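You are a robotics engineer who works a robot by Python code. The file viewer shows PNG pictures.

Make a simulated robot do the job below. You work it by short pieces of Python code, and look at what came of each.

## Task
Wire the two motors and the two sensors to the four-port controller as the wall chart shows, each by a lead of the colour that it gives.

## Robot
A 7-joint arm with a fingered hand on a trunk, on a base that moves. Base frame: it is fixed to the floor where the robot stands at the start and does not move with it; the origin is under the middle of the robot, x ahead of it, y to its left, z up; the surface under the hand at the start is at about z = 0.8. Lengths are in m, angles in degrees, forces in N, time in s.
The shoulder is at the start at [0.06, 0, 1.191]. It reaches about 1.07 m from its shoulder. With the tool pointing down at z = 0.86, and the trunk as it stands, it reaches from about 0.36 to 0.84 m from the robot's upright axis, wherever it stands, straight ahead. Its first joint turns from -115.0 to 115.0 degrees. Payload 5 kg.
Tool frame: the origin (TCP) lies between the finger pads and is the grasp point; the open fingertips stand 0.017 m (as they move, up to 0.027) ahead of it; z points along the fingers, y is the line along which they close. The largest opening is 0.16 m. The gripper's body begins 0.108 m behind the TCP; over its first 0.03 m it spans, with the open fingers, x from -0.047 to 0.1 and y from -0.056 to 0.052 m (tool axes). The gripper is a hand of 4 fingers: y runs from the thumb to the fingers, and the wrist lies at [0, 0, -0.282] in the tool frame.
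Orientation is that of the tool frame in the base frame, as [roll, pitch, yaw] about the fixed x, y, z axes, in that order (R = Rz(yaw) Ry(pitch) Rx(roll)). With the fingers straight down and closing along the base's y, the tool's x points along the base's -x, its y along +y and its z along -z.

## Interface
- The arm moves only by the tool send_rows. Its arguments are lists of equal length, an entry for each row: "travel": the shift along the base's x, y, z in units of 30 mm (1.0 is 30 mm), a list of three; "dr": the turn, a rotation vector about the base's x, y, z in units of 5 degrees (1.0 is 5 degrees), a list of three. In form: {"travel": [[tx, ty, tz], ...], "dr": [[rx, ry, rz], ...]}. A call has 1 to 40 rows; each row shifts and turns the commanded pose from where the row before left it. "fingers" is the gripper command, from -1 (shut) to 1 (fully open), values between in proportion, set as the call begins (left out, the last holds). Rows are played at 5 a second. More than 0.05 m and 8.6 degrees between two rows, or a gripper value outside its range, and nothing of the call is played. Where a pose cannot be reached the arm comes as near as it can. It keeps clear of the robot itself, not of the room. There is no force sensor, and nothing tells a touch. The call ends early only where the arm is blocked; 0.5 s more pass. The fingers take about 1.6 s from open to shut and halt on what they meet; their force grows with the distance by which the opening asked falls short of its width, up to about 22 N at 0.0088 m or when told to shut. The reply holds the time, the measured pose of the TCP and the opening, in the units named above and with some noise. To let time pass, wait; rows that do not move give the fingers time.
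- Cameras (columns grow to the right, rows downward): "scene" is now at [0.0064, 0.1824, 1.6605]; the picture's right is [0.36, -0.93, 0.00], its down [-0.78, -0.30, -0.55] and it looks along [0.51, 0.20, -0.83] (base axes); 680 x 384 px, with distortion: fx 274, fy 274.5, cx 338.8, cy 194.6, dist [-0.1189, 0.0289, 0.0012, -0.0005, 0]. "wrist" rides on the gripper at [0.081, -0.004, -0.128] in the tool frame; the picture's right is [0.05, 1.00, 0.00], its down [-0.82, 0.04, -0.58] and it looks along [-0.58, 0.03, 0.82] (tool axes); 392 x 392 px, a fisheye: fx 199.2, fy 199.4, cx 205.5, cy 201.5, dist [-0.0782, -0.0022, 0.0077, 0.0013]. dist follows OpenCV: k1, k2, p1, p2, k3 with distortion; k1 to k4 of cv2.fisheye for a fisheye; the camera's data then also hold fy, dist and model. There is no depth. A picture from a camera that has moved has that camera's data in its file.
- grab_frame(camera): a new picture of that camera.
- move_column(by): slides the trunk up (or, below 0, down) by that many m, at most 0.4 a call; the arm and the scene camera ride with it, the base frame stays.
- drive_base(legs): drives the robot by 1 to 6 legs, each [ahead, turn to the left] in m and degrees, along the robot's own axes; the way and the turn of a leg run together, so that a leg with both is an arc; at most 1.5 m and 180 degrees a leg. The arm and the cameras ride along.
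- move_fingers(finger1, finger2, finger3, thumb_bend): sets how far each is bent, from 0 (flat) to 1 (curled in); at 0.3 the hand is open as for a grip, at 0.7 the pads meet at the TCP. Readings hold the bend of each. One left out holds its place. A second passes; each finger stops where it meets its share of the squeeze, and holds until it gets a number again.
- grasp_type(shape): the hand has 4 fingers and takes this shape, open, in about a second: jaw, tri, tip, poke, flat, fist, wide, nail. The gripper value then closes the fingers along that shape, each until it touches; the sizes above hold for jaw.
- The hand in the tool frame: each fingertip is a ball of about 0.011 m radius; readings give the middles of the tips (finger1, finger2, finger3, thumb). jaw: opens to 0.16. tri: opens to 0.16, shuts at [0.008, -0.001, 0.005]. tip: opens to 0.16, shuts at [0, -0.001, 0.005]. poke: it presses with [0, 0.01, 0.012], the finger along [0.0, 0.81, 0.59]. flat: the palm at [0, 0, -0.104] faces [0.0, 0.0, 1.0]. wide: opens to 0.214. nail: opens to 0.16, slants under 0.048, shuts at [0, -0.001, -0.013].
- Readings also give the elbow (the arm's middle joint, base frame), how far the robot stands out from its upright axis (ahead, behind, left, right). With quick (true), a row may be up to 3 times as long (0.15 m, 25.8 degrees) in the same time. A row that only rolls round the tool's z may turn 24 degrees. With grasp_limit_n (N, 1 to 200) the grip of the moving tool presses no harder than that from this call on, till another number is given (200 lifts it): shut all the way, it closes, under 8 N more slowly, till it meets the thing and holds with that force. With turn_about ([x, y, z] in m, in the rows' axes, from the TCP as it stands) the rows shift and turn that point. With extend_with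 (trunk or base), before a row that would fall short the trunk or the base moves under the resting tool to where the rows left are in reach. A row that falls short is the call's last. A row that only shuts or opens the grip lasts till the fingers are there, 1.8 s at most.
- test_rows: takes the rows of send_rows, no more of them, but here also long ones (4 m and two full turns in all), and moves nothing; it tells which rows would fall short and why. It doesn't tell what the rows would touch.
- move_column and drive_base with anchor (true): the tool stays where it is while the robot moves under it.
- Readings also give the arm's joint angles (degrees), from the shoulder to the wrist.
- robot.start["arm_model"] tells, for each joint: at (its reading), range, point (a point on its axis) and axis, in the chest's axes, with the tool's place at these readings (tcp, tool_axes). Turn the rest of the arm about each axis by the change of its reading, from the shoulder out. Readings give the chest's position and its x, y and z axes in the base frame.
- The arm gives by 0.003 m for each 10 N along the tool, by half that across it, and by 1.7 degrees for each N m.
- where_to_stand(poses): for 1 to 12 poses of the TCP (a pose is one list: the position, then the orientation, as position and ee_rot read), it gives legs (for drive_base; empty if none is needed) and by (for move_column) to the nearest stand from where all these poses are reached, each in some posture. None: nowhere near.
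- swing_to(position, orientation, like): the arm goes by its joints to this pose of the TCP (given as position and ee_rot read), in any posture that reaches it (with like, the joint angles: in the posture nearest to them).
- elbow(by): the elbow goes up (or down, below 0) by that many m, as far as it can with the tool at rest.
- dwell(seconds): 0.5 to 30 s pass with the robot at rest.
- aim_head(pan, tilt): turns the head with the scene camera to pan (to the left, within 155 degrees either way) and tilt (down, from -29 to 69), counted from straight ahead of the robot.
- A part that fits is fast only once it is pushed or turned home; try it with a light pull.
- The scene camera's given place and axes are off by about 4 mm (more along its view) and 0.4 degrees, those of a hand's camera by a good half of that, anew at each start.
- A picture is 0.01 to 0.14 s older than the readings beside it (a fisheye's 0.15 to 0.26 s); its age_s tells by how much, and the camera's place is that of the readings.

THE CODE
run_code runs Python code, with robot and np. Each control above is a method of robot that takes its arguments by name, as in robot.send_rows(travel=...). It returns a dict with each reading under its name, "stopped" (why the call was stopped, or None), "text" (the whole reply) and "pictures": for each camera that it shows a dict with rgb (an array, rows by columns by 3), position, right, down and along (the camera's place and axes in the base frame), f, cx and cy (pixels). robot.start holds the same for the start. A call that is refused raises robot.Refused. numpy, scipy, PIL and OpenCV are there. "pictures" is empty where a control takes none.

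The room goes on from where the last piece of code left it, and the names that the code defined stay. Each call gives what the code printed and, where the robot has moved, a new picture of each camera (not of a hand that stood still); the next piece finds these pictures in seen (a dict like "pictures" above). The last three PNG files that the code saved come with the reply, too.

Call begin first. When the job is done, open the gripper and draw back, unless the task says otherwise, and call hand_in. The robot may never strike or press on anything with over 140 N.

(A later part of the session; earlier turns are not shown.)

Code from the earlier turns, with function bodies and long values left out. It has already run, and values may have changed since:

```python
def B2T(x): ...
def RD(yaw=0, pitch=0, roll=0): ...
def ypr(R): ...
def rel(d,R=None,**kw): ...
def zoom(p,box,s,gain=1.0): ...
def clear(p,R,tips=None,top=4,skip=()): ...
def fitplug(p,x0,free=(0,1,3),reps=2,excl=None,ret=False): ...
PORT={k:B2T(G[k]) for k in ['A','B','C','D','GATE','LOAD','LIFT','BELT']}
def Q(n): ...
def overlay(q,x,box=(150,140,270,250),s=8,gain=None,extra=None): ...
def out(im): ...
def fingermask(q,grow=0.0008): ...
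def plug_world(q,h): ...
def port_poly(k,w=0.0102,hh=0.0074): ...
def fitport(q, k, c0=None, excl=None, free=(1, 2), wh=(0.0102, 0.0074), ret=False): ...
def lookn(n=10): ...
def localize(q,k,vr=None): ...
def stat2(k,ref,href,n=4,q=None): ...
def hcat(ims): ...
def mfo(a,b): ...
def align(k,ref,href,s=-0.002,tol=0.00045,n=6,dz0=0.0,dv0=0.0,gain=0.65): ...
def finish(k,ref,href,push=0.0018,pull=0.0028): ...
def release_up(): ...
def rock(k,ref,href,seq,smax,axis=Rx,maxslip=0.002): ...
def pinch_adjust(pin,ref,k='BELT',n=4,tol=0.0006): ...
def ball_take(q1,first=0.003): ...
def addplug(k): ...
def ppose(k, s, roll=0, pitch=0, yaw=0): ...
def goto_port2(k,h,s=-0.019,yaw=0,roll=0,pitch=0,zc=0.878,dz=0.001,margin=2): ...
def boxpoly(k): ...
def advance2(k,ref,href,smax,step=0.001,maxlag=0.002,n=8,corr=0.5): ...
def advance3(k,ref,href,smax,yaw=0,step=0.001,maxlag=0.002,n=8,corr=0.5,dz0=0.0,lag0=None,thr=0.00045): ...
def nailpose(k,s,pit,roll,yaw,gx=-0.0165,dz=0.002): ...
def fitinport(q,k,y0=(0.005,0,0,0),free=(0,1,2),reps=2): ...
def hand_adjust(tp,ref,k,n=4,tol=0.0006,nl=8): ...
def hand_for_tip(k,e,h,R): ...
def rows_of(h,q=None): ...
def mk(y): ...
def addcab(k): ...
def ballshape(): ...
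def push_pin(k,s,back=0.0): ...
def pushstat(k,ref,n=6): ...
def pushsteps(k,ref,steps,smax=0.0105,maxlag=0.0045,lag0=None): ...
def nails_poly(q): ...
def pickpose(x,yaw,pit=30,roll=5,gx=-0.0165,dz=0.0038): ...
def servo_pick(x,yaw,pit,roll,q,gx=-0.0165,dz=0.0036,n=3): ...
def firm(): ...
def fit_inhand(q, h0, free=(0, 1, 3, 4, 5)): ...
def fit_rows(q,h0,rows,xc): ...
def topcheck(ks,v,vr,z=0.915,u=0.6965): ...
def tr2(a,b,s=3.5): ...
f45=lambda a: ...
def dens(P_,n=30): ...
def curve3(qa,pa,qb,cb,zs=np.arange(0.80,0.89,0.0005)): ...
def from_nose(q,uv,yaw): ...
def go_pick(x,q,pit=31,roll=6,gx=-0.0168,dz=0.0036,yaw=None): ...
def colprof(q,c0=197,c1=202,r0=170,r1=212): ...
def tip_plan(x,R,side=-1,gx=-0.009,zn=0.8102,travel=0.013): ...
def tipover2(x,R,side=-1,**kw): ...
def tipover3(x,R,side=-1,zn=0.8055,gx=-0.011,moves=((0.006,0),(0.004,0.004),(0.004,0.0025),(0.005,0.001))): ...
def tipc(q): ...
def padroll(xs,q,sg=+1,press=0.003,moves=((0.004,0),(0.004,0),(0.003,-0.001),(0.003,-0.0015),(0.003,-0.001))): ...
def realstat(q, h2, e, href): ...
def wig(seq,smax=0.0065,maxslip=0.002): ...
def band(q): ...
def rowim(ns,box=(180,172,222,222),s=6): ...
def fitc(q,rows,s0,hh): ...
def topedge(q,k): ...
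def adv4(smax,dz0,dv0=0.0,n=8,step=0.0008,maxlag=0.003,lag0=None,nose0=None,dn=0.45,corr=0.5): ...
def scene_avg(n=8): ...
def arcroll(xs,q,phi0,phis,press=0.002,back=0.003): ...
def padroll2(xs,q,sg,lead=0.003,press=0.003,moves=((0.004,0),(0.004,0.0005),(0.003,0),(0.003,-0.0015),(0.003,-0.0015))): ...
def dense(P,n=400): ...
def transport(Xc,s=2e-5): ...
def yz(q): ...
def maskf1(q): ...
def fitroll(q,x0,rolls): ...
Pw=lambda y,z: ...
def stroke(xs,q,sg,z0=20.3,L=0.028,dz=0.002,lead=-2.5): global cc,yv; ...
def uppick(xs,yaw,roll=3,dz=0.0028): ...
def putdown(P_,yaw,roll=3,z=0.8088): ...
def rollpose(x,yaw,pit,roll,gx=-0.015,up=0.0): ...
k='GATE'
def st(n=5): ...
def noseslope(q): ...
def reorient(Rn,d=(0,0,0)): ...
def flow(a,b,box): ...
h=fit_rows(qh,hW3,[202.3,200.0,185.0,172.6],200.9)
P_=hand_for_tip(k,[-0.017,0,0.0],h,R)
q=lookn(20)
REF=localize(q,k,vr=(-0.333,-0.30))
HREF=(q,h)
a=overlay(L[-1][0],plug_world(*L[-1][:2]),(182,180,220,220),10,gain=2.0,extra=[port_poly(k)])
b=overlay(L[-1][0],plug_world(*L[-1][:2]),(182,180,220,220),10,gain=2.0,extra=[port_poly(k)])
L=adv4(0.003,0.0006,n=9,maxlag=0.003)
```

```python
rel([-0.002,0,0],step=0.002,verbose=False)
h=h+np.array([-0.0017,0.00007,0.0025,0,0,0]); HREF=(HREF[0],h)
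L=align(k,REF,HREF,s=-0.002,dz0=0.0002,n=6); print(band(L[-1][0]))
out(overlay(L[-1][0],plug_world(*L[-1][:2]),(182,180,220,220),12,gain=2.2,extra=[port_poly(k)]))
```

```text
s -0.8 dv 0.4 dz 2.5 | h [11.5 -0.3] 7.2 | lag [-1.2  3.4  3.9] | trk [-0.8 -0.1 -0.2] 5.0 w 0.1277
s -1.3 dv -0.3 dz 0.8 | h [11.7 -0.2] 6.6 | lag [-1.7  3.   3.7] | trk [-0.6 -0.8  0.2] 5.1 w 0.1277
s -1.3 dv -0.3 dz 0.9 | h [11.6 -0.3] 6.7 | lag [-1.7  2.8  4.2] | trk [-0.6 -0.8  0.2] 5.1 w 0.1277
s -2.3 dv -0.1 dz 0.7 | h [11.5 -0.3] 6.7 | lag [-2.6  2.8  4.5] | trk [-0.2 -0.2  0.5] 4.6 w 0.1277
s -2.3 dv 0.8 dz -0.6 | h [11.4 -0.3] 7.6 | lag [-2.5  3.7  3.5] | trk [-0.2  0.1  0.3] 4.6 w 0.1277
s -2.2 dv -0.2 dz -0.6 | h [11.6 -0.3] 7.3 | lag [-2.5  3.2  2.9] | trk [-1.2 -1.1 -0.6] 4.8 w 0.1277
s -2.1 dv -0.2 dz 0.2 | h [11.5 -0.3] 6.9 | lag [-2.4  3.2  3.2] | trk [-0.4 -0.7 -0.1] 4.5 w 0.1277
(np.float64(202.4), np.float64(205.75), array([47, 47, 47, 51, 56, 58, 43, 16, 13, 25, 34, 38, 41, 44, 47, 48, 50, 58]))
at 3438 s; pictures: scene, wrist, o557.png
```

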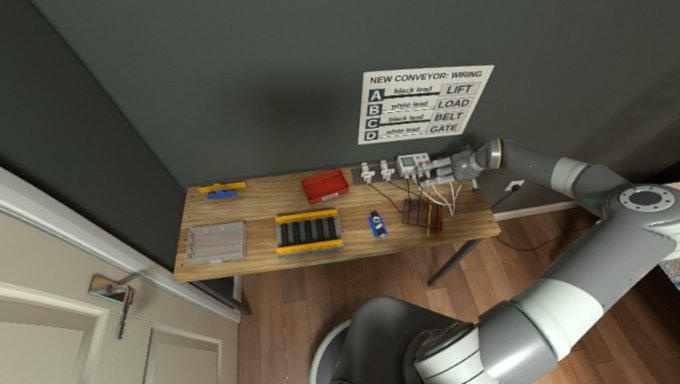

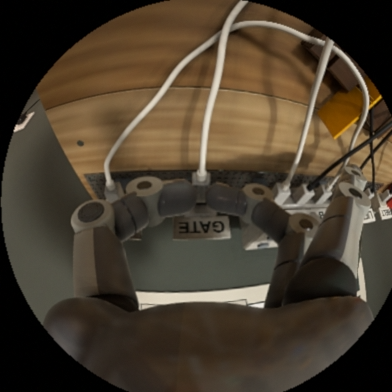

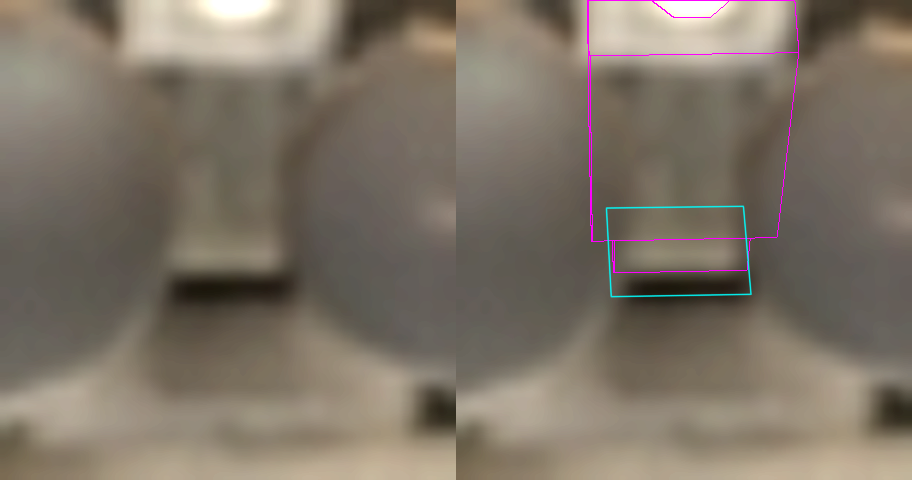

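```python
L=adv4(0.003,0.0002,n=9,maxlag=0.003)
out(hcat([zoom(l[0],(182,168,220,216),7,2.2) for l in L[-6:]]))
```

```text
s -2.1 dv -0.2 dz 0.2 | h [11.5 -0.3] 6.8 | lag [-2.4  3.2  3.2] | trk [-0.5 -0.7 -0.1] 4.6 w 0.1277
s -0.9 dv -0.5 dz -0.1 | h [11.6 -0.3] 7.1 | lag [-2.1  3.   2.9] | trk [-0.5  0.4 -0.2] 4.9 w 0.1277
     202.35 [49 49 50 53 59 60 44 18 19 31 38 40 43 46 48 50 52 60]
s -0.9 dv -0.5 dz -0.1 | h [11.6 -0.3] 7.2 | lag [-2.8  2.7  2.9] | trk [-0.5  0.4 -0.3] 4.9 w 0.1277
     202.35 [46 46 47 50 55 57 42 17 18 29 35 38 41 44 46 48 50 57]
s 0.2 dv 0.3 dz -0.2 | h [11.6 -0.2] 6.7 | lag [-2.5  3.3  2.7] | trk [-0.4 -0.5  0.6] 4.6 w 0.1277
     202.2 [45 45 45 48 52 50 35 15 21 31 36 39 43 45 46 49 53 58]
s 1.0 dv 0.1 dz -0.3 | h [11.5 -0.2] 6.8 | lag [-2.5  3.1  2.5] | trk [-0.5 -0.9  0.2] 4.7 w 0.1277
     202.2 [46 45 46 49 53 52 38 18 24 31 36 39 42 43 44 47 52 55]
s 2.4 dv 0.1 dz -0.2 | h [11.6 -0.2] 6.6 | lag [-2.   2.9  2.3] | trk [-1.  -0.9  0.6] 4.9 w 0.1277
     201.5 [42 42 43 44 46 38 27 21 26 30 33 37 39 40 43 47 53 56]
s 2.5 dv -0.0 dz 0.2 | h [11.4 -0.2] 6.7 | lag [-2.6  2.9  2.6] | trk [-0.7 -0.2  0.3] 4.7 w 0.1276
     200.85 [44 43 45 48 46 32 22 24 28 31 33 36 38 40 48 60 65 64]
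s 2.5 dv 0.0 dz 0.1 | h [11.5 -0.1] 6.7 | lag [-3.3  2.9  2.4] | trk [-0.7 -0.1  0.3] 4.9 w 0.1276
     200.9 [44 43 43 45 45 32 22 22 26 29 32 35 36 39 47 59 63 63]
s 2.5 dv 0.0 dz 0.3 | h [11.5 -0.1] 6.8 | lag [-4.1  2.9  2.7] | trk [0.4 0.4 0.2] 4.6 w 0.1276
     200.8 [43 43 45 47 46 30 21 26 29 32 35 37 39 40 48 59 65 63]
s 2.6 dv 0.0 dz 0.4 | h [11.4 -0.1] 6.7 | lag [-4.8  2.8  2.8] | trk [0.4 0.4 0.3] 4.7 w 0.1276
     200.75 [44 43 46 49 47 30 21 27 29 31 34 36 36 37 44 53 51 49]
at 3447 s; pictures: scene, wrist, o558.png
```

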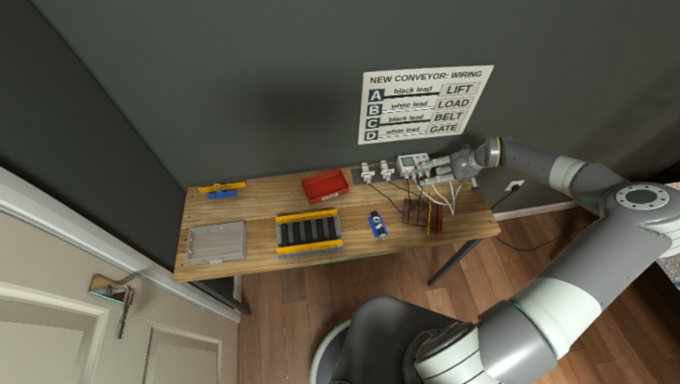

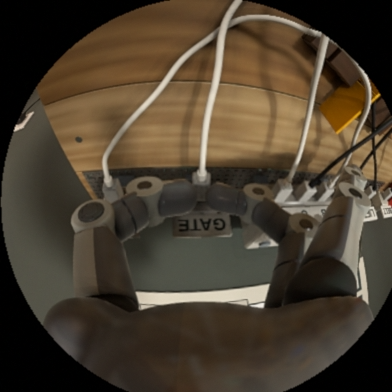

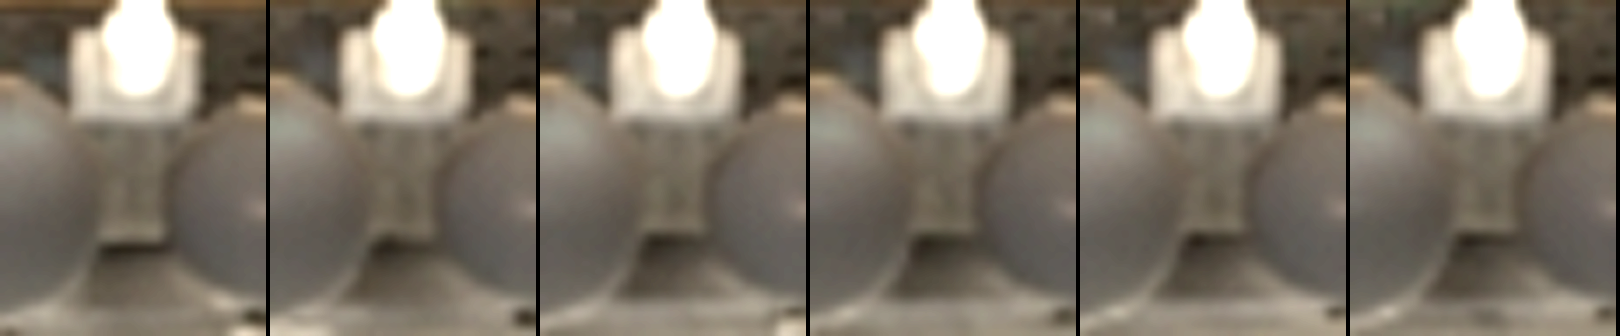

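```python
L=wig([('z',-2,0.0),('z',2,0.0002),('z',2,0.0002),('z',-2,0.0002),('x',-1.5,0.0002),('x',1.5,0.0002)],smax=0.0075,maxslip=0.0015)
for l in L: print(band(l[0]))
out(hcat([zoom(l[0],(182,168,220,216),7,2.2) for l in L[-6:]]))
```

```text
s 2.8 dv 0.0 dz 0.4 | h [11.5 -0.1] 6.8 | lag [-4.5  2.9  2.8] | trk [-0.9 -1.4  0.1] 4.7 w 0.1275
   z-2.0 real s 2.3 slip 0.9
s 2.7 dv 0.0 dz 0.3 | h [11.4 -0. ] 7.1 | lag [-4.9  2.7  2.7] | trk [-0.9 -0.2 -0.5] 4.7 w 0.1275
   z+2.0 real s 2.2 slip 0.9
s 2.6 dv 0.1 dz 0.3 | h [11.6 -0. ] 6.6 | lag [-5.3  2.5  2.7] | trk [-0.8  0.   0.4] 4.7 w 0.1275
   z+2.0 real s 2.3 slip 0.7
s 2.8 dv 0.0 dz 0.4 | h [11.5 -0.1] 6.9 | lag [-5.3  2.6  2.8] | trk [-0.7 -0.3  0.7] 4.8 w 0.1275
   z-2.0 real s 2.3 slip 0.9
s 3.2 dv -0.1 dz 0.4 | h [11.4 -0. ] 7.0 | lag [-4.9  2.6  2.8] | trk [-0.8 -0.5 -0.1] 4.6 w 0.1275
   x-1.5 real s 2.7 slip 1.1
s 3.2 dv 0.2 dz 0.4 | h [11.3  0.1] 6.5 | lag [-5.1  2.8  2.8] | trk [-1.  -0.3  0.2] 5.0 w 0.1274
   x+1.5 real s 2.6 slip 1.1
(np.float64(200.65), np.float64(209.0), array([43, 41, 43, 47, 42, 27, 20, 24, 26, 28, 31, 33, 34, 36, 44, 54, 55, 51]))
(np.float64(200.75), np.float64(207.45), array([41, 41, 42, 45, 43, 27, 19, 24, 27, 28, 31, 34, 34, 35, 41, 52, 53, 50]))
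(np.float64(200.75), np.float64(208.4), array([45, 44, 46, 48, 47, 31, 22, 28, 30, 32, 34, 36, 37, 38, 45, 54, 58, 56]))
(np.float64(200.75), np.float64(208.1), array([44, 44, 46, 50, 46, 29, 20, 24, 26, 29, 32, 34, 34, 36, 43, 52, 53, 50]))
(np.float64(200.4), np.float64(209.0), array([42, 42, 44, 44, 35, 23, 18, 22, 23, 27, 29, 30, 32, 37, 46, 56, 59, 58]))
(np.float64(200.45), np.float64(208.6), array([46, 46, 47, 48, 39, 27, 22, 27, 30, 32, 34, 36, 38, 42, 50, 59, 63, 61]))
at 3453 s; pictures: scene, wrist, o559.png
```

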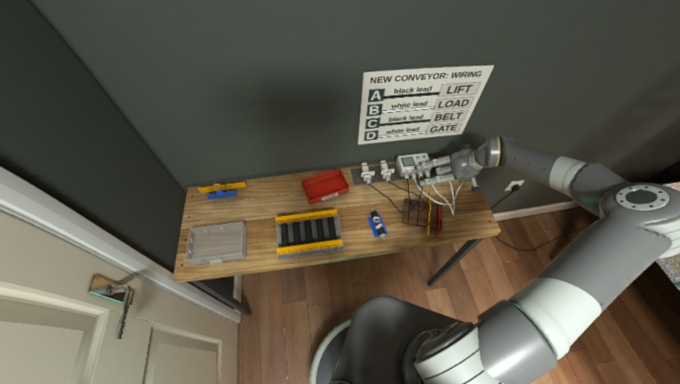

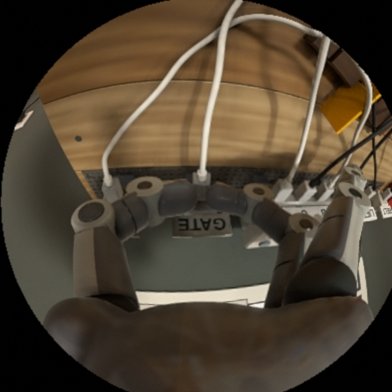

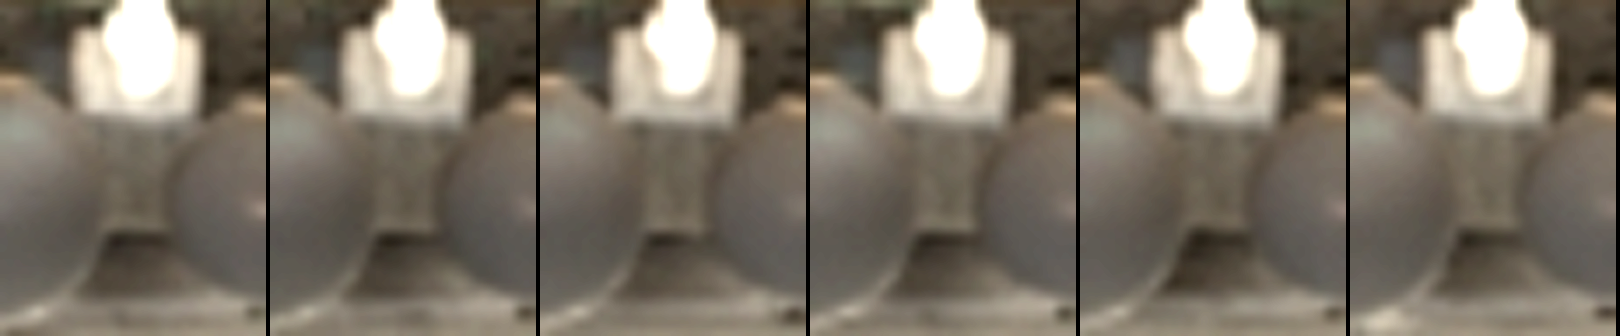

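```python
q=lookn(25); q,h2,e=stat2(k,REF,HREF,q=q)
xw=plug_world(q,h2); print(np.round(xw,4))
xf,rms,fv=fitplug(q,xw,free=(1,2,3,4,5),excl=fingermask(q,0.0008)); print(np.round(xf,4),round(rms,2))
g=q['rgb'].astype(float).mean(2)
print('   ',np.arange(190,212))
for r in list(range(170,175))+list(range(183,189))+list(range(197,207)): print(r,np.round(g[r,190:212]).astype(int))
out(overlay(q,xw,(182,165,220,215),15,gain=2.2,extra=[port_poly(k)]))
```

```text
s 3.2 dv 0.2 dz 0.4 | h [11.3  0.1] 6.6 | lag [-5.1  2.8  2.8] | trk [-1.  -0.3  0.2] 4.9 w 0.1274
[ 0.6715 -0.3523  0.8363  3.423   1.2456  1.5297]
[ 0.6715 -0.3527  0.8348  2.3243 -2.8586  3.6867] 7.19
    [190 191 192 193 194 195 196 197 198 199 200 201 202 203 204 205 206 207 208 209 210 211]
170 [ 27  26  26  27  28  25  40  94 132 140 154 174 190 196 187 151  97  44  31  33  32  31]
171 [ 25  23  27  34  41  40  52 107 144 142 153 173 188 193 190 175 128  61  36  37  35  33]
172 [ 23  25  42  64  77  73  77 122 152 148 154 171 185 190 190 184 147  87  64  57  46  34]
173 [ 28  31  54  83  98  93  93 129 158 161 162 171 182 188 189 184 151 101  86  80  60  34]
174 [ 34  37  61  89 104  98  95 119 150 170 171 172 180 187 187 174 142 102  97  95  70  34]
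183 [56 48 60 73 83 90 91 88 85 83 84 87 87 85 83 81 81 83 84 71 49 29]
184 [59 57 61 63 66 69 71 73 75 76 77 80 83 84 84 81 78 78 77 65 44 29]
185 [59 58 59 57 54 53 54 59 62 63 64 65 67 69 70 67 63 63 64 58 46 38]
186 [58 56 55 53 50 47 47 50 54 54 54 53 54 56 56 52 49 49 51 51 48 45]
187 [57 55 53 51 49 47 46 49 52 52 50 49 49 51 51 46 42 42 44 46 46 45]
188 [57 54 52 49 48 48 47 50 51 51 49 47 48 51 51 47 43 43 42 42 42 44]
197 [42 41 40 39 38 38 39 43 45 48 47 44 44 47 47 41 37 39 41 42 43 43]
198 [41 40 39 38 37 37 40 44 46 48 48 47 47 49 49 43 38 38 40 41 42 43]
199 [41 39 39 38 37 38 41 44 46 47 47 48 48 50 50 45 39 38 39 41 41 42]
200 [40 39 38 38 38 39 41 39 37 38 40 41 42 43 45 42 38 37 38 40 41 42]
201 [40 39 38 38 39 40 42 32 25 25 27 29 30 31 32 33 34 36 37 40 41 42]
202 [40 39 38 38 40 41 39 28 19 19 22 25 26 27 28 30 32 36 37 39 40 41]
203 [39 39 38 39 40 41 34 27 23 25 27 29 31 33 34 34 35 36 37 38 39 41]
204 [40 39 39 40 42 40 30 27 28 29 29 30 33 35 37 39 40 41 39 38 39 40]
205 [40 40 41 42 43 39 29 27 30 32 32 33 35 38 40 42 44 46 44 40 39 40]
206 [41 41 44 47 46 38 29 29 32 33 34 35 37 39 41 43 46 48 48 45 42 40]
at 3453 s; pictures: scene, wrist, o560.png
```

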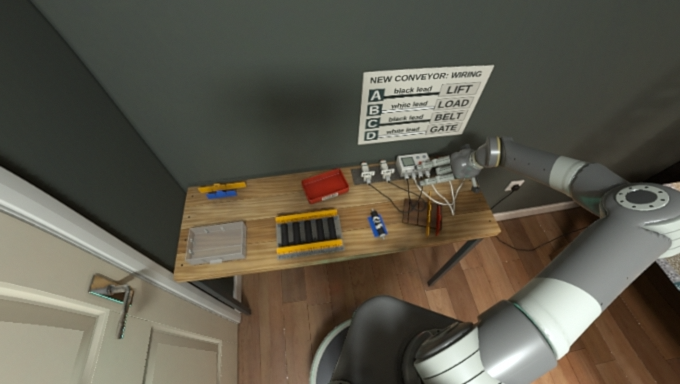

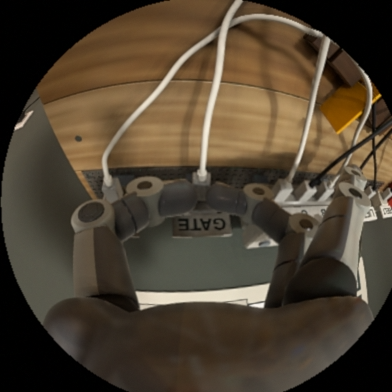

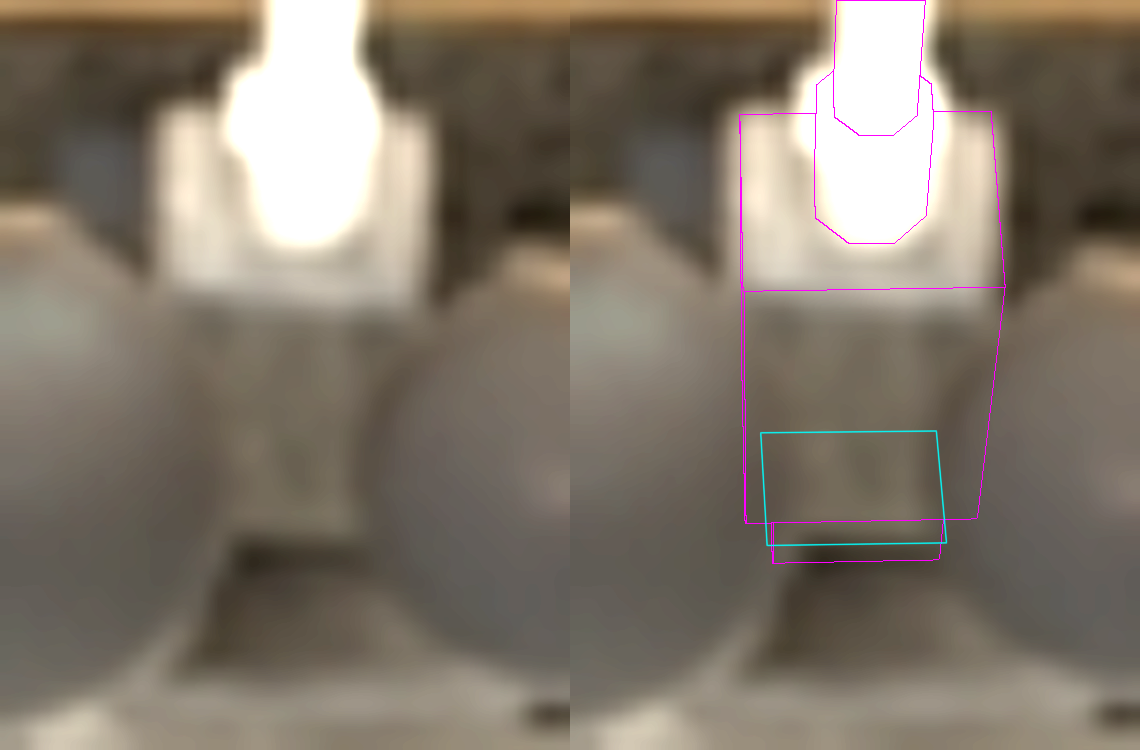

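```python
for rng,kk in ((range(1013,1040,1),'BELT'),(range(1138,1162,1),'D')):
    for i in rng:
        qq=Q('v%d'%i); g=qq['rgb'].astype(float).mean(2); pr=g[196:210,198:203].mean(1)
        print(i,np.round((qq['hand'][0]-PORT[kk])*1e3,1),np.round((qq['hand'][0]-B2T(qq['cmd'][0]))*1e3,1),np.round(pr/pr[:2].mean()*50).astype(int))
print(np.round((q['hand'][0]-PORT[k])*1e3,1))
out(hcat([zoom(Q('v%d'%i),(182,168,220,216),7,2.2) for i in (1014,1018,1020,1022,1024,1027)]))
```

```text
1013 [-30.6   1.7   3. ] [-1.6  0.4 -0.7] [49 51 55 61 66 54 32  9  6 19 29 35 40 41]
1014 [-26.6   0.4   2.2] [-0.  -0.9 -1.5] [49 51 53 57 58 47 28 10 16 25 30 34 37 39]
1015 [-26.6   0.4   2.3] [ 0.  -0.9 -1.4] [49 51 54 58 58 47 28 10 17 25 30 33 36 38]
1016 [-25.5   0.8   3.4] [ 0.1 -0.5 -0.3] [49 51 53 57 59 50 34 23 25 28 30 35 38 40]
1017 [-24.6   1.6   2.5] [-0.   0.3 -1.2] [50 50 52 55 57 39 23 21 25 27 31 35 37 38]
1018 [-23.7   1.2   3.1] [-0.1  0.5 -0.6] [50 50 54 60 62 35 15 19 22 24 28 32 34 35]
1019 [-23.1   0.4   3.2] [-0.5  0.  -0.5] [50 50 53 55 48 29 18 22 23 25 28 32 34 35]
1020 [-23.    0.3   3.4] [-1.4 -0.1 -0.3] [50 50 53 55 46 29 19 22 23 24 27 30 32 34]
1021 [-22.6   0.5   3.5] [-2.   0.2 -0. ] [50 50 53 53 37 23 18 19 21 23 25 27 29 29]
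1022 [-20.7   0.4   2.9] [-1.1  0.  -0.3] [50 50 53 50 29 17 16 17 18 21 24 24 25 26]
1023 [-20.7   0.4   2.8] [-2.1  0.  -0.3] [50 50 53 51 30 19 17 17 19 22 25 25 26 26]
1024 [-17.8   0.9   3.1] [-0.2  0.5 -0. ] [48 52 41 21 13 14 15 17 20 21 21 24 33 43]
1025 [-17.8   0.9   3.1] [-0.2  0.5 -0.1] [48 52 42 22 13 14 15 18 20 21 21 24 33 43]
1026 [-17.8   0.7   2.9] [-0.7  0.6 -0.2] [48 52 44 26 14 13 15 18 20 22 23 23 26 33]
1027 [-18.1   0.9   2.7] [-1.   0.7 -0.4] [49 51 48 37 19 15 18 20 22 25 27 26 29 42]
1028 [-17.8   0.8   2.7] [-0.7  0.8 -0.5] [48 52 44 26 12 11 13 16 19 22 23 24 30 37]
1029 [-17.6  -0.1   3.3] [-0.5 -0.1  0.1] [48 52 45 28 14 13 16 18 22 24 25 25 26 32]
1030 [-17.9   0.3   2.6] [-0.8  0.4 -0.6] [49 51 47 34 17 14 16 19 22 24 25 25 26 31]
1031 [-17.9   0.2   3. ] [-0.8  0.1 -0.1] [49 51 44 25 13 13 16 17 20 22 23 23 26 34]
1032 [-17.8   0.2   3.9] [-1.2 -0.3  0.3] [51 49 35 14 12 14 15 15 19 20 21 23 32 42]
1033 [-17.5   0.4   2.8] [-1.4 -0.1 -0.7] [51 49 34 14 12 14 14 16 18 21 20 21 24 28]
1034 [-16.6  -0.1   3.2] [-0.8 -0.7 -0.3] [54 46 30 14 14 16 16 17 19 21 22 23 24 26]
1035 [-16.4  -0.3   3.2] [-0.9 -0.8 -0.3] [56 44 27 14 15 17 16 18 20 21 20 21 20 20]
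1036 [-16.   -0.2   3.2] [-0.8 -0.8 -0.3] [57 43 26 15 16 17 18 18 21 22 21 22 22 28]
1037 [-16.5  -0.8   3.5] [-1.3 -1.4 -0.1] [59 41 22 15 16 17 18 19 20 21 23 28 33 35]
1038 [-15.8  -0.6   3.3] [-0.1 -1.1 -0.3] [62 38 17 18 19 19 19 20 21 23 27 30 31 32]
1039 [-15.2  -0.5   3. ] [ 0.5 -1.  -0.6] [63 37 17 19 20 20 21 24 25 25 27 31 31 33]
1138 [-28.3  -0.3   3.4] [ 1.7  2.5 -0.4] [49 51 51 54 60 58 40 13  4 14 22 27 27 26]
1139 [-28.6  -0.7   5.4] [1.3 2.1 1.1] [50 50 51 54 59 58 40 15 15 20 24 26 27 36]
1140 [-27.   -1.    4.4] [2.1 1.7 0.1] [50 50 51 54 61 60 42 16 17 25 30 30 29 38]
1141 [-25.4  -0.9   4.6] [2.9 1.8 0.3] [50 50 50 53 61 63 48 23 21 25 27 28 32 42]
1142 [-25.4  -0.9   4.6] [2.1 1.8 0.3] [50 50 50 53 61 64 48 23 21 25 26 28 33 43]
1143 [-25.6  -1.6   4.7] [1.1 1.1 0.5] [50 50 49 52 59 59 45 24 23 27 28 30 36 44]
1144 [-25.2  -1.2   4.5] [0.7 1.5 0.2] [50 50 50 54 60 49 31 16 16 18 18 22 36 51]
1145 [-25.5  -0.8   4.5] [-0.3  1.9  0.3] [50 50 50 55 60 45 26 17 18 18 17 24 44 55]
1146 [-25.4  -0.5   4.6] [-1.   2.2  0.4] [50 50 50 55 61 40 18 13 14 14 13 22 42 55]
1147 [-23.5   0.3   4.4] [0.1 3.  0.3] [50 50 51 54 55 34 15 15 17 18 24 36 48 57]
1148 [-23.2  -0.4   4.1] [-0.5  2.3  0.3] [50 50 49 53 58 38 19 15 15 14 13 21 42 53]
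1149 [-23.2  -0.4   4.1] [-0.5  2.3  0.3] [50 50 49 53 58 39 20 15 15 14 13 21 42 53]
1150 [-23.2  -0.4   4.1] [-1.1  2.6  0.3] [50 50 50 53 58 39 19 15 15 14 13 22 43 53]
1151 [-22.3   0.5   4.3] [-0.8  3.7  0.5] [50 50 51 50 42 25 14 14 16 17 34 52 54 57]
1152 [-23.    0.2   4.6] [-1.6  2.7  0.8] [49 51 52 49 31 21 19 19 18 18 27 40 48 52]
1153 [-22.7   0.2   4.7] [-1.7  3.3  0.9] [50 50 51 48 32 22 19 18 17 18 28 43 50 53]
1154 [-21.5  -0.    4.7] [-0.9  3.3  0.9] [50 50 51 46 23 13 14 15 14 16 26 40 50 56]
1155 [-20.7  -0.5   5.7] [-0.4  2.7  1.9] [50 50 38 20 14 15 15 20 35 43 44 44 45 43]
1156 [-21.4   0.5   5.5] [-1.3  3.   1.7] [50 50 42 28 16 12 12 14 29 50 57 48 45 46]
1157 [-20.4  -0.3   5.2] [-0.6  2.9  1.4] [51 49 45 35 19 11  9  8 14 34 46 46 46 47]
1158 [-19.4  -0.6   4.1] [0.1 2.6 1.3] [50 50 50 44 23 15 16 16 14 16 35 57 58 58]
1159 [-19.6  -0.1   3.3] [-0.4  3.2  0.5] [49 51 50 43 25 19 19 19 20 33 47 57 58 60]
1160 [-19.7   0.6   3.2] [-0.7  3.1  0.5] [50 50 50 44 26 20 22 22 22 24 42 63 62 63]
1161 [-18.4  -0.6   2.7] [0.2 2.6 0. ] [50 50 50 45 26 19 19 19 18 23 36 51 57 61]
[-20.4  -1.6   3.8]
at 3453 s; pictures: o561.png
```

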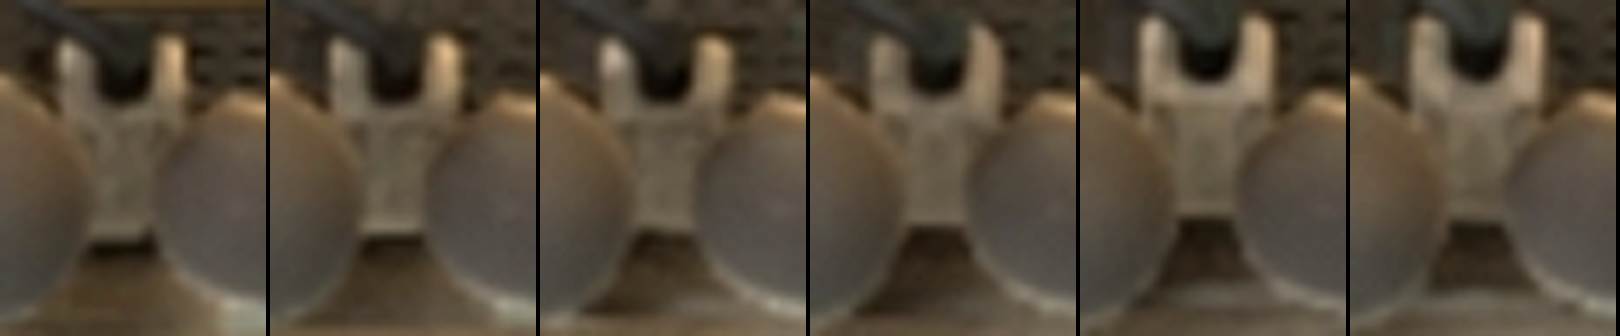

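```python
print(q['hand'][0],ypr(q['hand'][1]),clear(*q['hand'],top=5))
for yaw,roll in((3,4),(3,5.4),(3,7),(5,4),(5,5.4),(5,7),(6,6),(7,5)):
    R=RD(yaw,26,roll)
    print(yaw,roll,[clear(hand_for_tip(k,[s,0,0.0003],h,R),R,top=1,skip=('cb0','cb1','cb2'))[0][0] for s in (0.003,0.006,0.009)],clear(hand_for_tip(k,[0.006,0,0.0003],h,R),R,top=2))
out(zoom(q,(280,140,392,250),8,1.6)); out(zoom(scene_avg(6),(392,140,472,200),12,1.1))
```

```text
[ 0.6572 -0.3536  0.8399] [ 3.5436 26.0255  5.5284] [(1.6, 'f1', 'cb0'), (2.0, 'f3', 'ctrl'), (3.7, 'f1', 'cb1'), (11.8, 'f1', 'cabB'), (13.1, 'thtip', 'GATE')]
3 4 [-0.7, -2.9, -4.4] [(-2.9, 'f3', 'ctrl'), (-2.1, 'f1', 'cb0')]
3 5.4 [1.3, -0.5, -1.5] [(-0.5, 'f3', 'ctrl'), (0.9, 'f1', 'cb0')]
3 7 [3.9, 2.6, 1.9] [(2.6, 'f3', 'ctrl'), (4.4, 'f1', 'cb0')]
5 4 [3.0, 0.3, -2.1] [(-2.1, 'f1', 'cb0'), (-0.1, 'f1', 'cb1')]
5 5.4 [4.4, 2.1, 0.2] [(0.9, 'f1', 'cb0'), (2.1, 'f3', 'ctrl')]
5 7 [6.5, 4.6, 3.1] [(4.4, 'f1', 'cb0'), (4.6, 'f3', 'ctrl')]
6 6 [6.8, 4.5, 2.4] [(2.2, 'f1', 'cb0'), (2.7, 'f1', 'cb1')]
7 5 [7.6, 5.0, 2.5] [(0.1, 'f1', 'cb0'), (0.1, 'f1', 'cb1')]
at 3453 s; pictures: o562.png, o563.png
```

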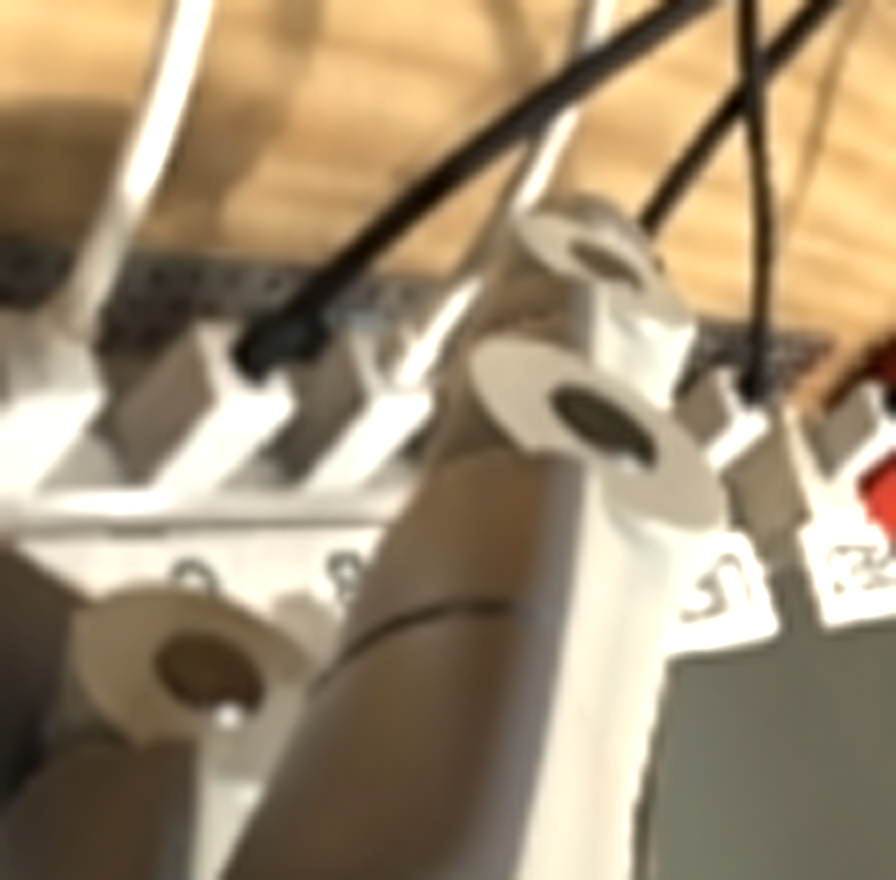

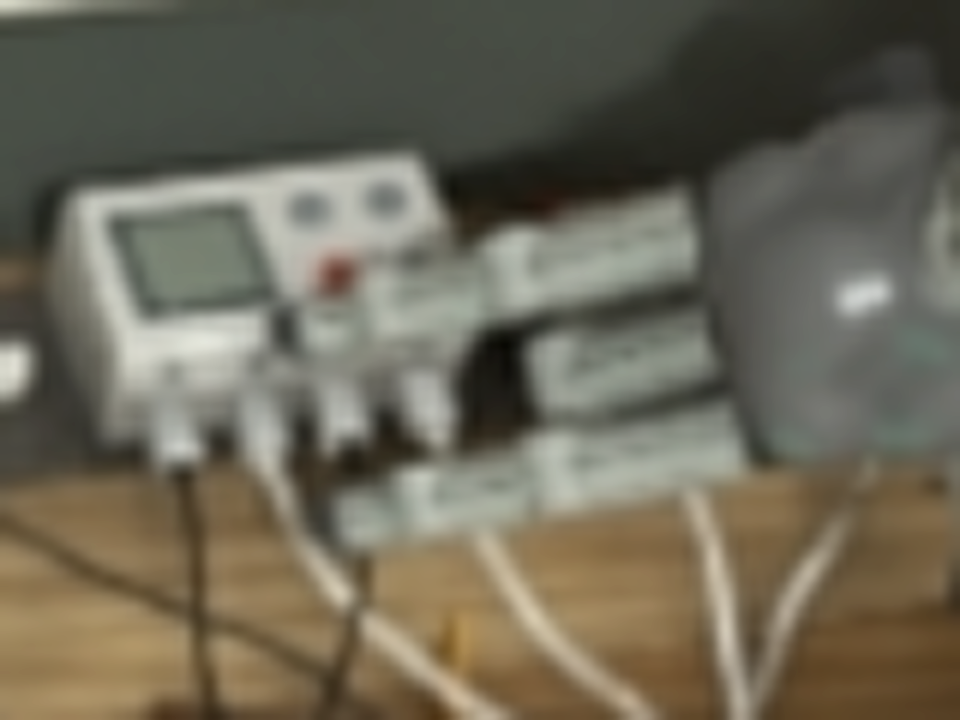

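```python
L=wig([('z',1.5,0.0),('x',-1.5,0.0002),('x',-1.0,0.0002),('x',2.5,0.0002),('h',-0.7,0.0001),('h',0.7,0.0001),('h',0.6,0.0001),('h',-0.6,0.0001)],smax=0.0075,maxslip=0.002)
for l in L: print(band(l[0]),clear(*l[0]['hand'],top=2))
out(hcat([zoom(l[0],(182,168,220,216),6,2.2) for l in L[-8:]]))
```

```text
s 3.4 dv 0.4 dz 0.4 | h [11.3  0.2] 6.5 | lag [-4.9  2.6  2.9] | trk [-0.1 -0.2  0.2] 4.8 w 0.1273
   z+1.5 real s 2.7 slip 1.2
s 4.0 dv 0.3 dz 0.3 | h [11.2  0.1] 6.4 | lag [-4.5  2.7  2.7] | trk [-0.2 -0.8  1. ] 4.8 w 0.1273
   x-1.5 real s 3.2 slip 1.3
s 4.2 dv 0.4 dz 0.4 | h [11.3  0.1] 6.2 | lag [-4.5  2.7  2.8] | trk [ 0.1 -0.8  0.6] 4.7 w 0.1274
   x-1.0 real s 3.5 slip 1.2
s 4.3 dv 0.6 dz 0.7 | h [11.4  0.2] 6.4 | lag [-4.7  2.8  3.1] | trk [-0.4 -0.3  0.7] 5.0 w 0.1273
   x+2.5 real s 3.8 slip 1.0
s 4.2 dv 0.6 dz 0.4 | h [11.3  0.2] 6.6 | lag [-4.8  2.7  3.6] | trk [-0.5 -0.3  0.7] 4.9 w 0.1273
   h-0.7 real s 3.6 slip 1.3
s 4.4 dv 0.5 dz 0.5 | h [11.3  0.2] 6.9 | lag [-4.7  2.7  3. ] | trk [-0.5 -0.3  0.8] 4.9 w 0.1273
   h+0.7 real s 3.7 slip 1.2
s 4.5 dv 0.6 dz 0.5 | h [11.3  0.2] 6.8 | lag [-4.7  2.7  2.4] | trk [-0.4 -0.3  0.7] 4.8 w 0.1273
   h+0.6 real s 3.8 slip 1.2
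s 4.5 dv 0.5 dz 0.5 | h [11.3  0.2] 6.9 | lag [-4.8  2.6  3. ] | trk [-0.4 -0.3  0.7] 4.8 w 0.1273
   h-0.6 real s 3.8 slip 1.2
(np.float64(199.8), np.float64(208.8), array([45, 44, 45, 44, 33, 28, 30, 33, 34, 36, 37, 37, 36, 41, 49, 54, 53, 53])) [(1.8, 'f1', 'cb0'), (2.5, 'f1', 'cb1')]
(np.float64(199.7), np.float64(208.65), array([44, 44, 45, 42, 28, 23, 25, 27, 29, 30, 32, 32, 32, 38, 45, 49, 49, 53])) [(-1.7, 'f1', 'cb0'), (-0.5, 'f1', 'cb1')]
(np.float64(199.7), np.float64(208.4), array([46, 46, 47, 44, 25, 18, 21, 23, 25, 27, 28, 29, 30, 37, 43, 46, 46, 54])) [(-2.8, 'f1', 'cb0'), (-1.5, 'f1', 'cb1')]
(np.float64(199.55), np.float64(208.7), array([44, 44, 44, 40, 24, 22, 26, 27, 28, 30, 32, 32, 32, 39, 48, 53, 49, 53])) [(1.9, 'f1', 'cb0'), (2.7, 'f1', 'cb1')]
(np.float64(199.6), np.float64(208.5), array([45, 45, 46, 42, 24, 22, 27, 28, 29, 32, 33, 33, 33, 40, 47, 51, 51, 54])) [(1.5, 'f1', 'cb0'), (2.4, 'f1', 'cb1')]
(np.float64(199.55), np.float64(208.6), array([44, 44, 44, 41, 24, 24, 28, 28, 29, 32, 34, 34, 34, 40, 48, 53, 48, 53])) [(1.9, 'f1', 'cb0'), (2.7, 'f1', 'cb1')]
(np.float64(199.55), np.float64(208.55), array([43, 43, 43, 40, 25, 24, 28, 29, 30, 32, 34, 34, 34, 40, 49, 53, 47, 52])) [(1.9, 'f1', 'cb0'), (2.8, 'f1', 'cb1')]
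(np.float64(199.55), np.float64(208.65), array([44, 44, 45, 41, 26, 24, 27, 28, 29, 32, 34, 34, 33, 40, 50, 55, 49, 53])) [(1.9, 'f1', 'cb0'), (2.8, 'f1', 'cb1')]
at 3461 s; pictures: scene, wrist, o564.png
```

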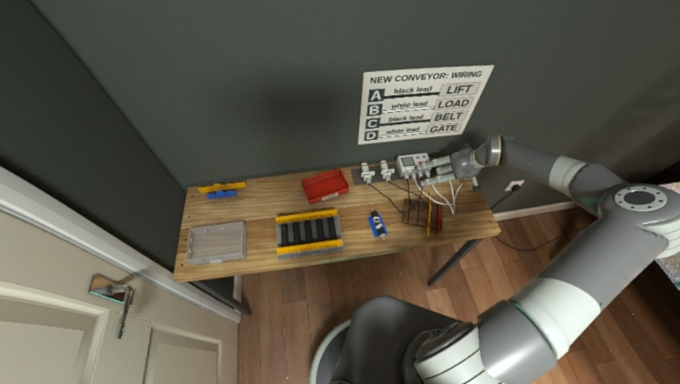

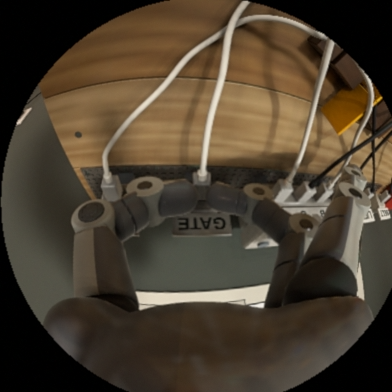

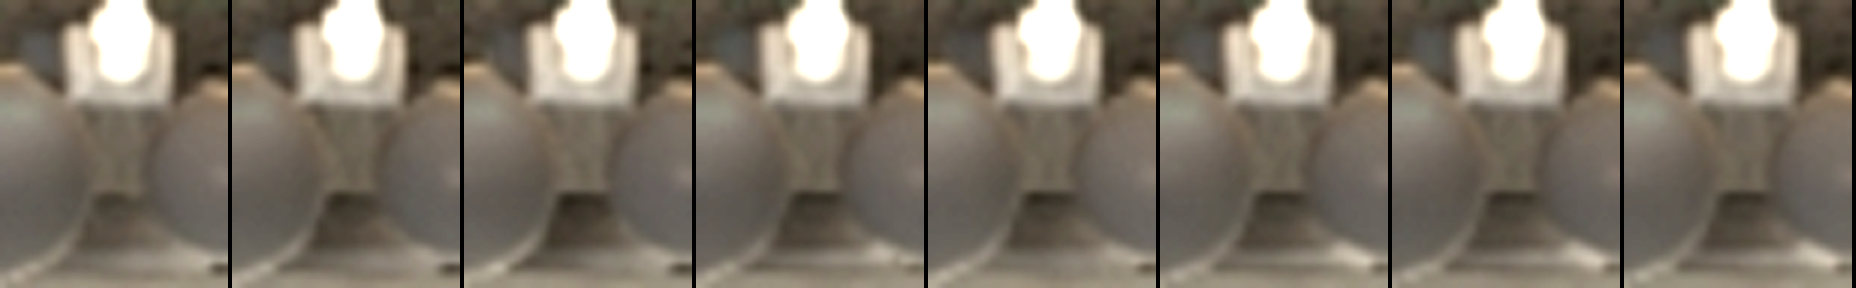

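```python
L=wig([('x',-1.0,0.0004),('x',1.5,0.0004),('z',-1,0.0004),('z',1.5,0.0004),('x',-1.0,0.0004),('x',1.5,0.0004),('z',-1,0.0004),('z',1,0.0004)],smax=0.0088,maxslip=0.0025)
for l in L: print(band(l[0]),np.round(ypr(l[0]['hand'][1]),1),clear(*l[0]['hand'],top=1,skip=('cb0','cb1')))
out(hcat([zoom(l[0],(182,168,220,216),6,2.2) for l in L[-8:]]))
```

```text
s 4.7 dv 0.6 dz 0.4 | h [11.2  0.2] 6.9 | lag [-5.   2.8  2.9] | trk [-0.6 -0.  -0. ] 4.7 w 0.1273
   x-1.0 real s 4.0 slip 1.4
s 5.0 dv 0.7 dz 0.7 | h [11.5  0.3] 6.7 | lag [-5.2  2.7  3.1] | trk [-0.4  0.1  0.5] 5.0 w 0.1272
   x+1.5 real s 4.6 slip 0.9
s 5.3 dv 0.6 dz 0.7 | h [11.4  0.3] 6.3 | lag [-5.2  2.8  3.1] | trk [-0.  -0.2  0.1] 4.7 w 0.1272
   z-1.0 real s 4.8 slip 1.0
s 5.3 dv 0.8 dz 0.6 | h [11.3  0.4] 6.8 | lag [-5.7  2.9  3.1] | trk [ 0.3 -0.7  0.1] 4.9 w 0.1272
   z+1.5 real s 4.6 slip 1.2
s 5.8 dv 0.9 dz 0.7 | h [11.5  0.4] 6.5 | lag [-5.7  2.9  3.2] | trk [-0.6 -0.   0.2] 5.0 w 0.1272
   x-1.0 real s 5.3 slip 0.8
s 5.8 dv 1.1 dz 0.8 | h [11.4  0.6] 7.0 | lag [-6.   2.9  3.3] | trk [-0.7 -0.6  0.2] 4.8 w 0.1272
   x+1.5 real s 5.3 slip 1.0
s 5.7 dv 0.9 dz 0.6 | h [11.2  0.5] 6.9 | lag [-6.3  2.9  3.3] | trk [-0.6 -0.8  0.3] 4.9 w 0.1272
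   z-1.0 real s 4.9 slip 1.4
s 5.9 dv 1.2 dz 0.6 | h [11.2  0.7] 7.1 | lag [-6.5  2.9  3.2] | trk [-0.4 -0.9  0.5] 4.9 w 0.1271
   z+1.0 real s 5.2 slip 1.4
(np.float64(199.55), np.float64(208.45), array([46, 46, 46, 41, 27, 25, 28, 28, 30, 32, 34, 34, 36, 43, 50, 52, 53, 56])) [ 5.2 25.8  4.4] [(1.8, 'f3', 'ctrl')]
(np.float64(199.35), np.float64(209.0), array([43, 42, 40, 35, 26, 26, 27, 28, 29, 31, 33, 33, 36, 42, 50, 57, 64, 65])) [ 5.2 26.   6. ] [(3.9, 'f3', 'ctrl')]
(np.float64(199.1), np.float64(207.95), array([46, 45, 42, 35, 30, 31, 32, 32, 32, 34, 34, 37, 46, 57, 64, 63, 57, 59])) [ 4.2 25.8  6. ] [(2.4, 'f3', 'ctrl')]
(np.float64(199.05), np.float64(207.7), array([44, 44, 41, 35, 30, 32, 34, 34, 34, 36, 37, 40, 50, 62, 70, 68, 56, 56])) [ 5.  25.7  5.9] [(3.2, 'f3', 'ctrl')]
(np.float64(198.75), np.float64(207.5), array([45, 44, 39, 30, 26, 27, 27, 28, 30, 32, 33, 36, 45, 53, 55, 53, 52, 56])) [ 5.4 25.4  4.9] [(2.0, 'f3', 'ctrl')]
(np.float64(198.55), np.float64(207.05), array([45, 44, 38, 31, 30, 32, 33, 33, 36, 38, 39, 43, 52, 57, 59, 56, 54, 58])) [ 5.3 25.7  6.4] [(4.2, 'f3', 'ctrl')]
(np.float64(198.55), np.float64(207.1), array([44, 44, 39, 31, 30, 32, 32, 33, 36, 37, 38, 44, 57, 66, 66, 61, 55, 58])) [ 4.4 25.6  6.5] [(3.1, 'f3', 'ctrl')]
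(np.float64(198.5), np.float64(207.05), array([43, 42, 36, 29, 29, 31, 31, 32, 34, 35, 37, 42, 53, 60, 60, 55, 52, 54])) [ 5.4 25.6  6.6] [(4.3, 'f3', 'ctrl')]
at 3468 s; pictures: scene, wrist, o565.png
```

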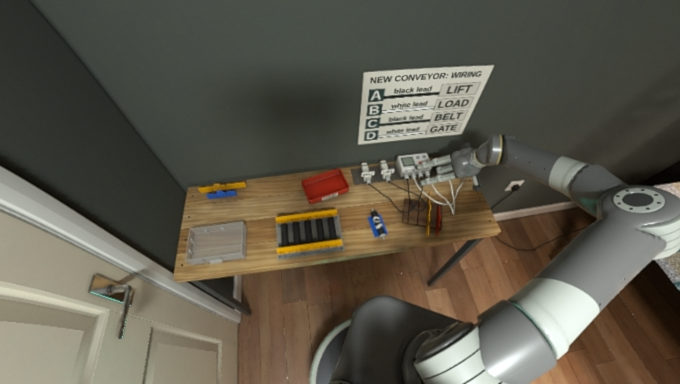

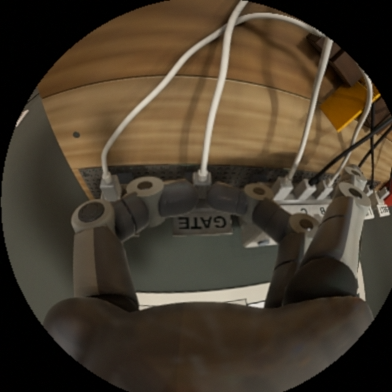

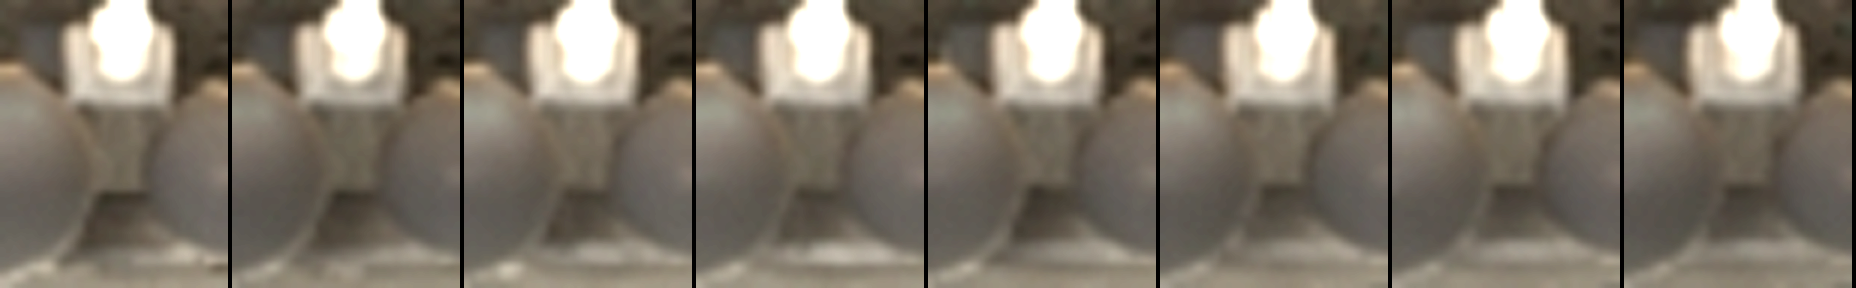

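```python
L=wig([('v',0.7,0.0),('z',-1.5,0.0),('x',-1.2,0.0002),('v',0.5,0.0001),('x',1.2,0.0002),('h',-0.7,0.0001),('h',1.0,0.0001),('x',-1.0,0.0002)],smax=0.0088,maxslip=0.0028)
for l in L: print(band(l[0]),np.round(ypr(l[0]['hand'][1]),1),clear(*l[0]['hand'],top=1,skip=('cb0','cb1')))
out(hcat([zoom(l[0],(182,168,220,216),6,2.2) for l in L[-8:]]))
```

```text
s 6.0 dv 1.2 dz 0.6 | h [11.2  0.7] 7.0 | lag [-6.5  2.2  3.2] | trk [-0.4 -0.9  0.5] 5.0 w 0.1271
   v+0.7 real s 5.3 slip 1.3
s 6.2 dv 1.1 dz 0.8 | h [11.3  0.6] 7.3 | lag [-6.3  2.4  3.3] | trk [-0.4 -0.4  0.6] 4.5 w 0.1271
   z-1.5 real s 5.5 slip 1.3
s 7.5 dv 1.0 dz 0.8 | h [11.2  0.6] 7.6 | lag [-5.1  2.3  3.2] | trk [-0.4 -0.8  0.5] 5.0 w 0.1272
   x-1.2 real s 6.8 slip 1.3
s 8.0 dv 1.1 dz 0.8 | h [11.1  0.6] 7.6 | lag [-4.7  2.   3.2] | trk [-0.8  0.6  0.5] 5.0 w 0.1272
   v+0.5 real s 7.2 slip 1.5
s 8.4 dv 1.2 dz 0.8 | h [11.2  0.6] 8.3 | lag [-4.5  2.   3.3] | trk [-0.1 -0.9 -0.5] 4.8 w 0.1272
   x+1.2 real s 7.7 slip 1.3
s 8.5 dv 1.2 dz 0.7 | h [11.3  0.6] 7.9 | lag [-4.6  2.   3.8] | trk [-0.2 -0.8 -0.4] 4.8 w 0.1271
   h-0.7 real s 7.8 slip 1.2
s 8.6 dv 1.1 dz 0.8 | h [11.3  0.6] 8.1 | lag [-4.6  1.9  2.9] | trk [-0.1 -0.8 -0.5] 4.9 w 0.1272
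   h+1.0 real s 7.9 slip 1.3
s 9.3 dv 1.1 dz 0.8 | h [11.2  0.6] 8.2 | lag [-4.  2.  3.] | trk [-0.1  0.4  0.2] 4.9 w 0.1272
   x-1.0 real s 8.5 slip 1.5
(np.float64(198.55), np.float64(207.05), array([45, 46, 40, 31, 31, 33, 34, 34, 36, 37, 39, 44, 57, 64, 64, 59, 55, 57])) [ 5.4 25.6  6.6] [(4.3, 'f3', 'ctrl')]
(np.float64(198.5), np.float64(207.2), array([44, 44, 38, 30, 33, 34, 34, 33, 34, 35, 36, 41, 55, 61, 60, 56, 55, 58])) [ 3.8 25.8  6.6] [(2.7, 'f3', 'ctrl')]
(np.float64(198.75), np.float64(206.3), array([43, 43, 40, 36, 36, 36, 35, 35, 34, 36, 42, 52, 56, 54, 52, 53, 56, 60])) [ 4.  26.   5.5] [(0.2, 'f3', 'ctrl')]
(np.float64(198.95), np.float64(206.25), array([41, 40, 38, 35, 34, 34, 33, 33, 32, 33, 41, 50, 51, 49, 48, 52, 55, 59])) [ 3.8 26.   5.5] [(0.0, 'f3', 'ctrl')]
(np.float64(198.85), np.float64(205.85), array([44, 44, 42, 37, 36, 36, 35, 36, 35, 37, 50, 66, 68, 62, 58, 58, 60, 63])) [ 3.8 26.   6.4] [(1.8, 'f3', 'ctrl')]
(np.float64(198.85), np.float64(205.9), array([41, 41, 39, 36, 35, 34, 34, 34, 34, 36, 47, 62, 66, 62, 56, 53, 57, 60])) [ 3.8 26.1  6.5] [(1.7, 'f3', 'ctrl')]
(np.float64(198.7), np.float64(205.85), array([45, 45, 42, 38, 36, 36, 36, 36, 36, 38, 51, 68, 70, 65, 60, 59, 61, 64])) [ 3.9 26.   6.5] [(1.7, 'f3', 'ctrl')]
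(np.float64(198.9), np.float64(206.05), array([45, 44, 41, 35, 32, 31, 31, 31, 32, 36, 44, 49, 46, 47, 51, 55, 60, 62])) [ 3.7 25.8  5.5] [(-0.4, 'f3', 'ctrl')]
at 3476 s; pictures: scene, wrist, o566.png
```

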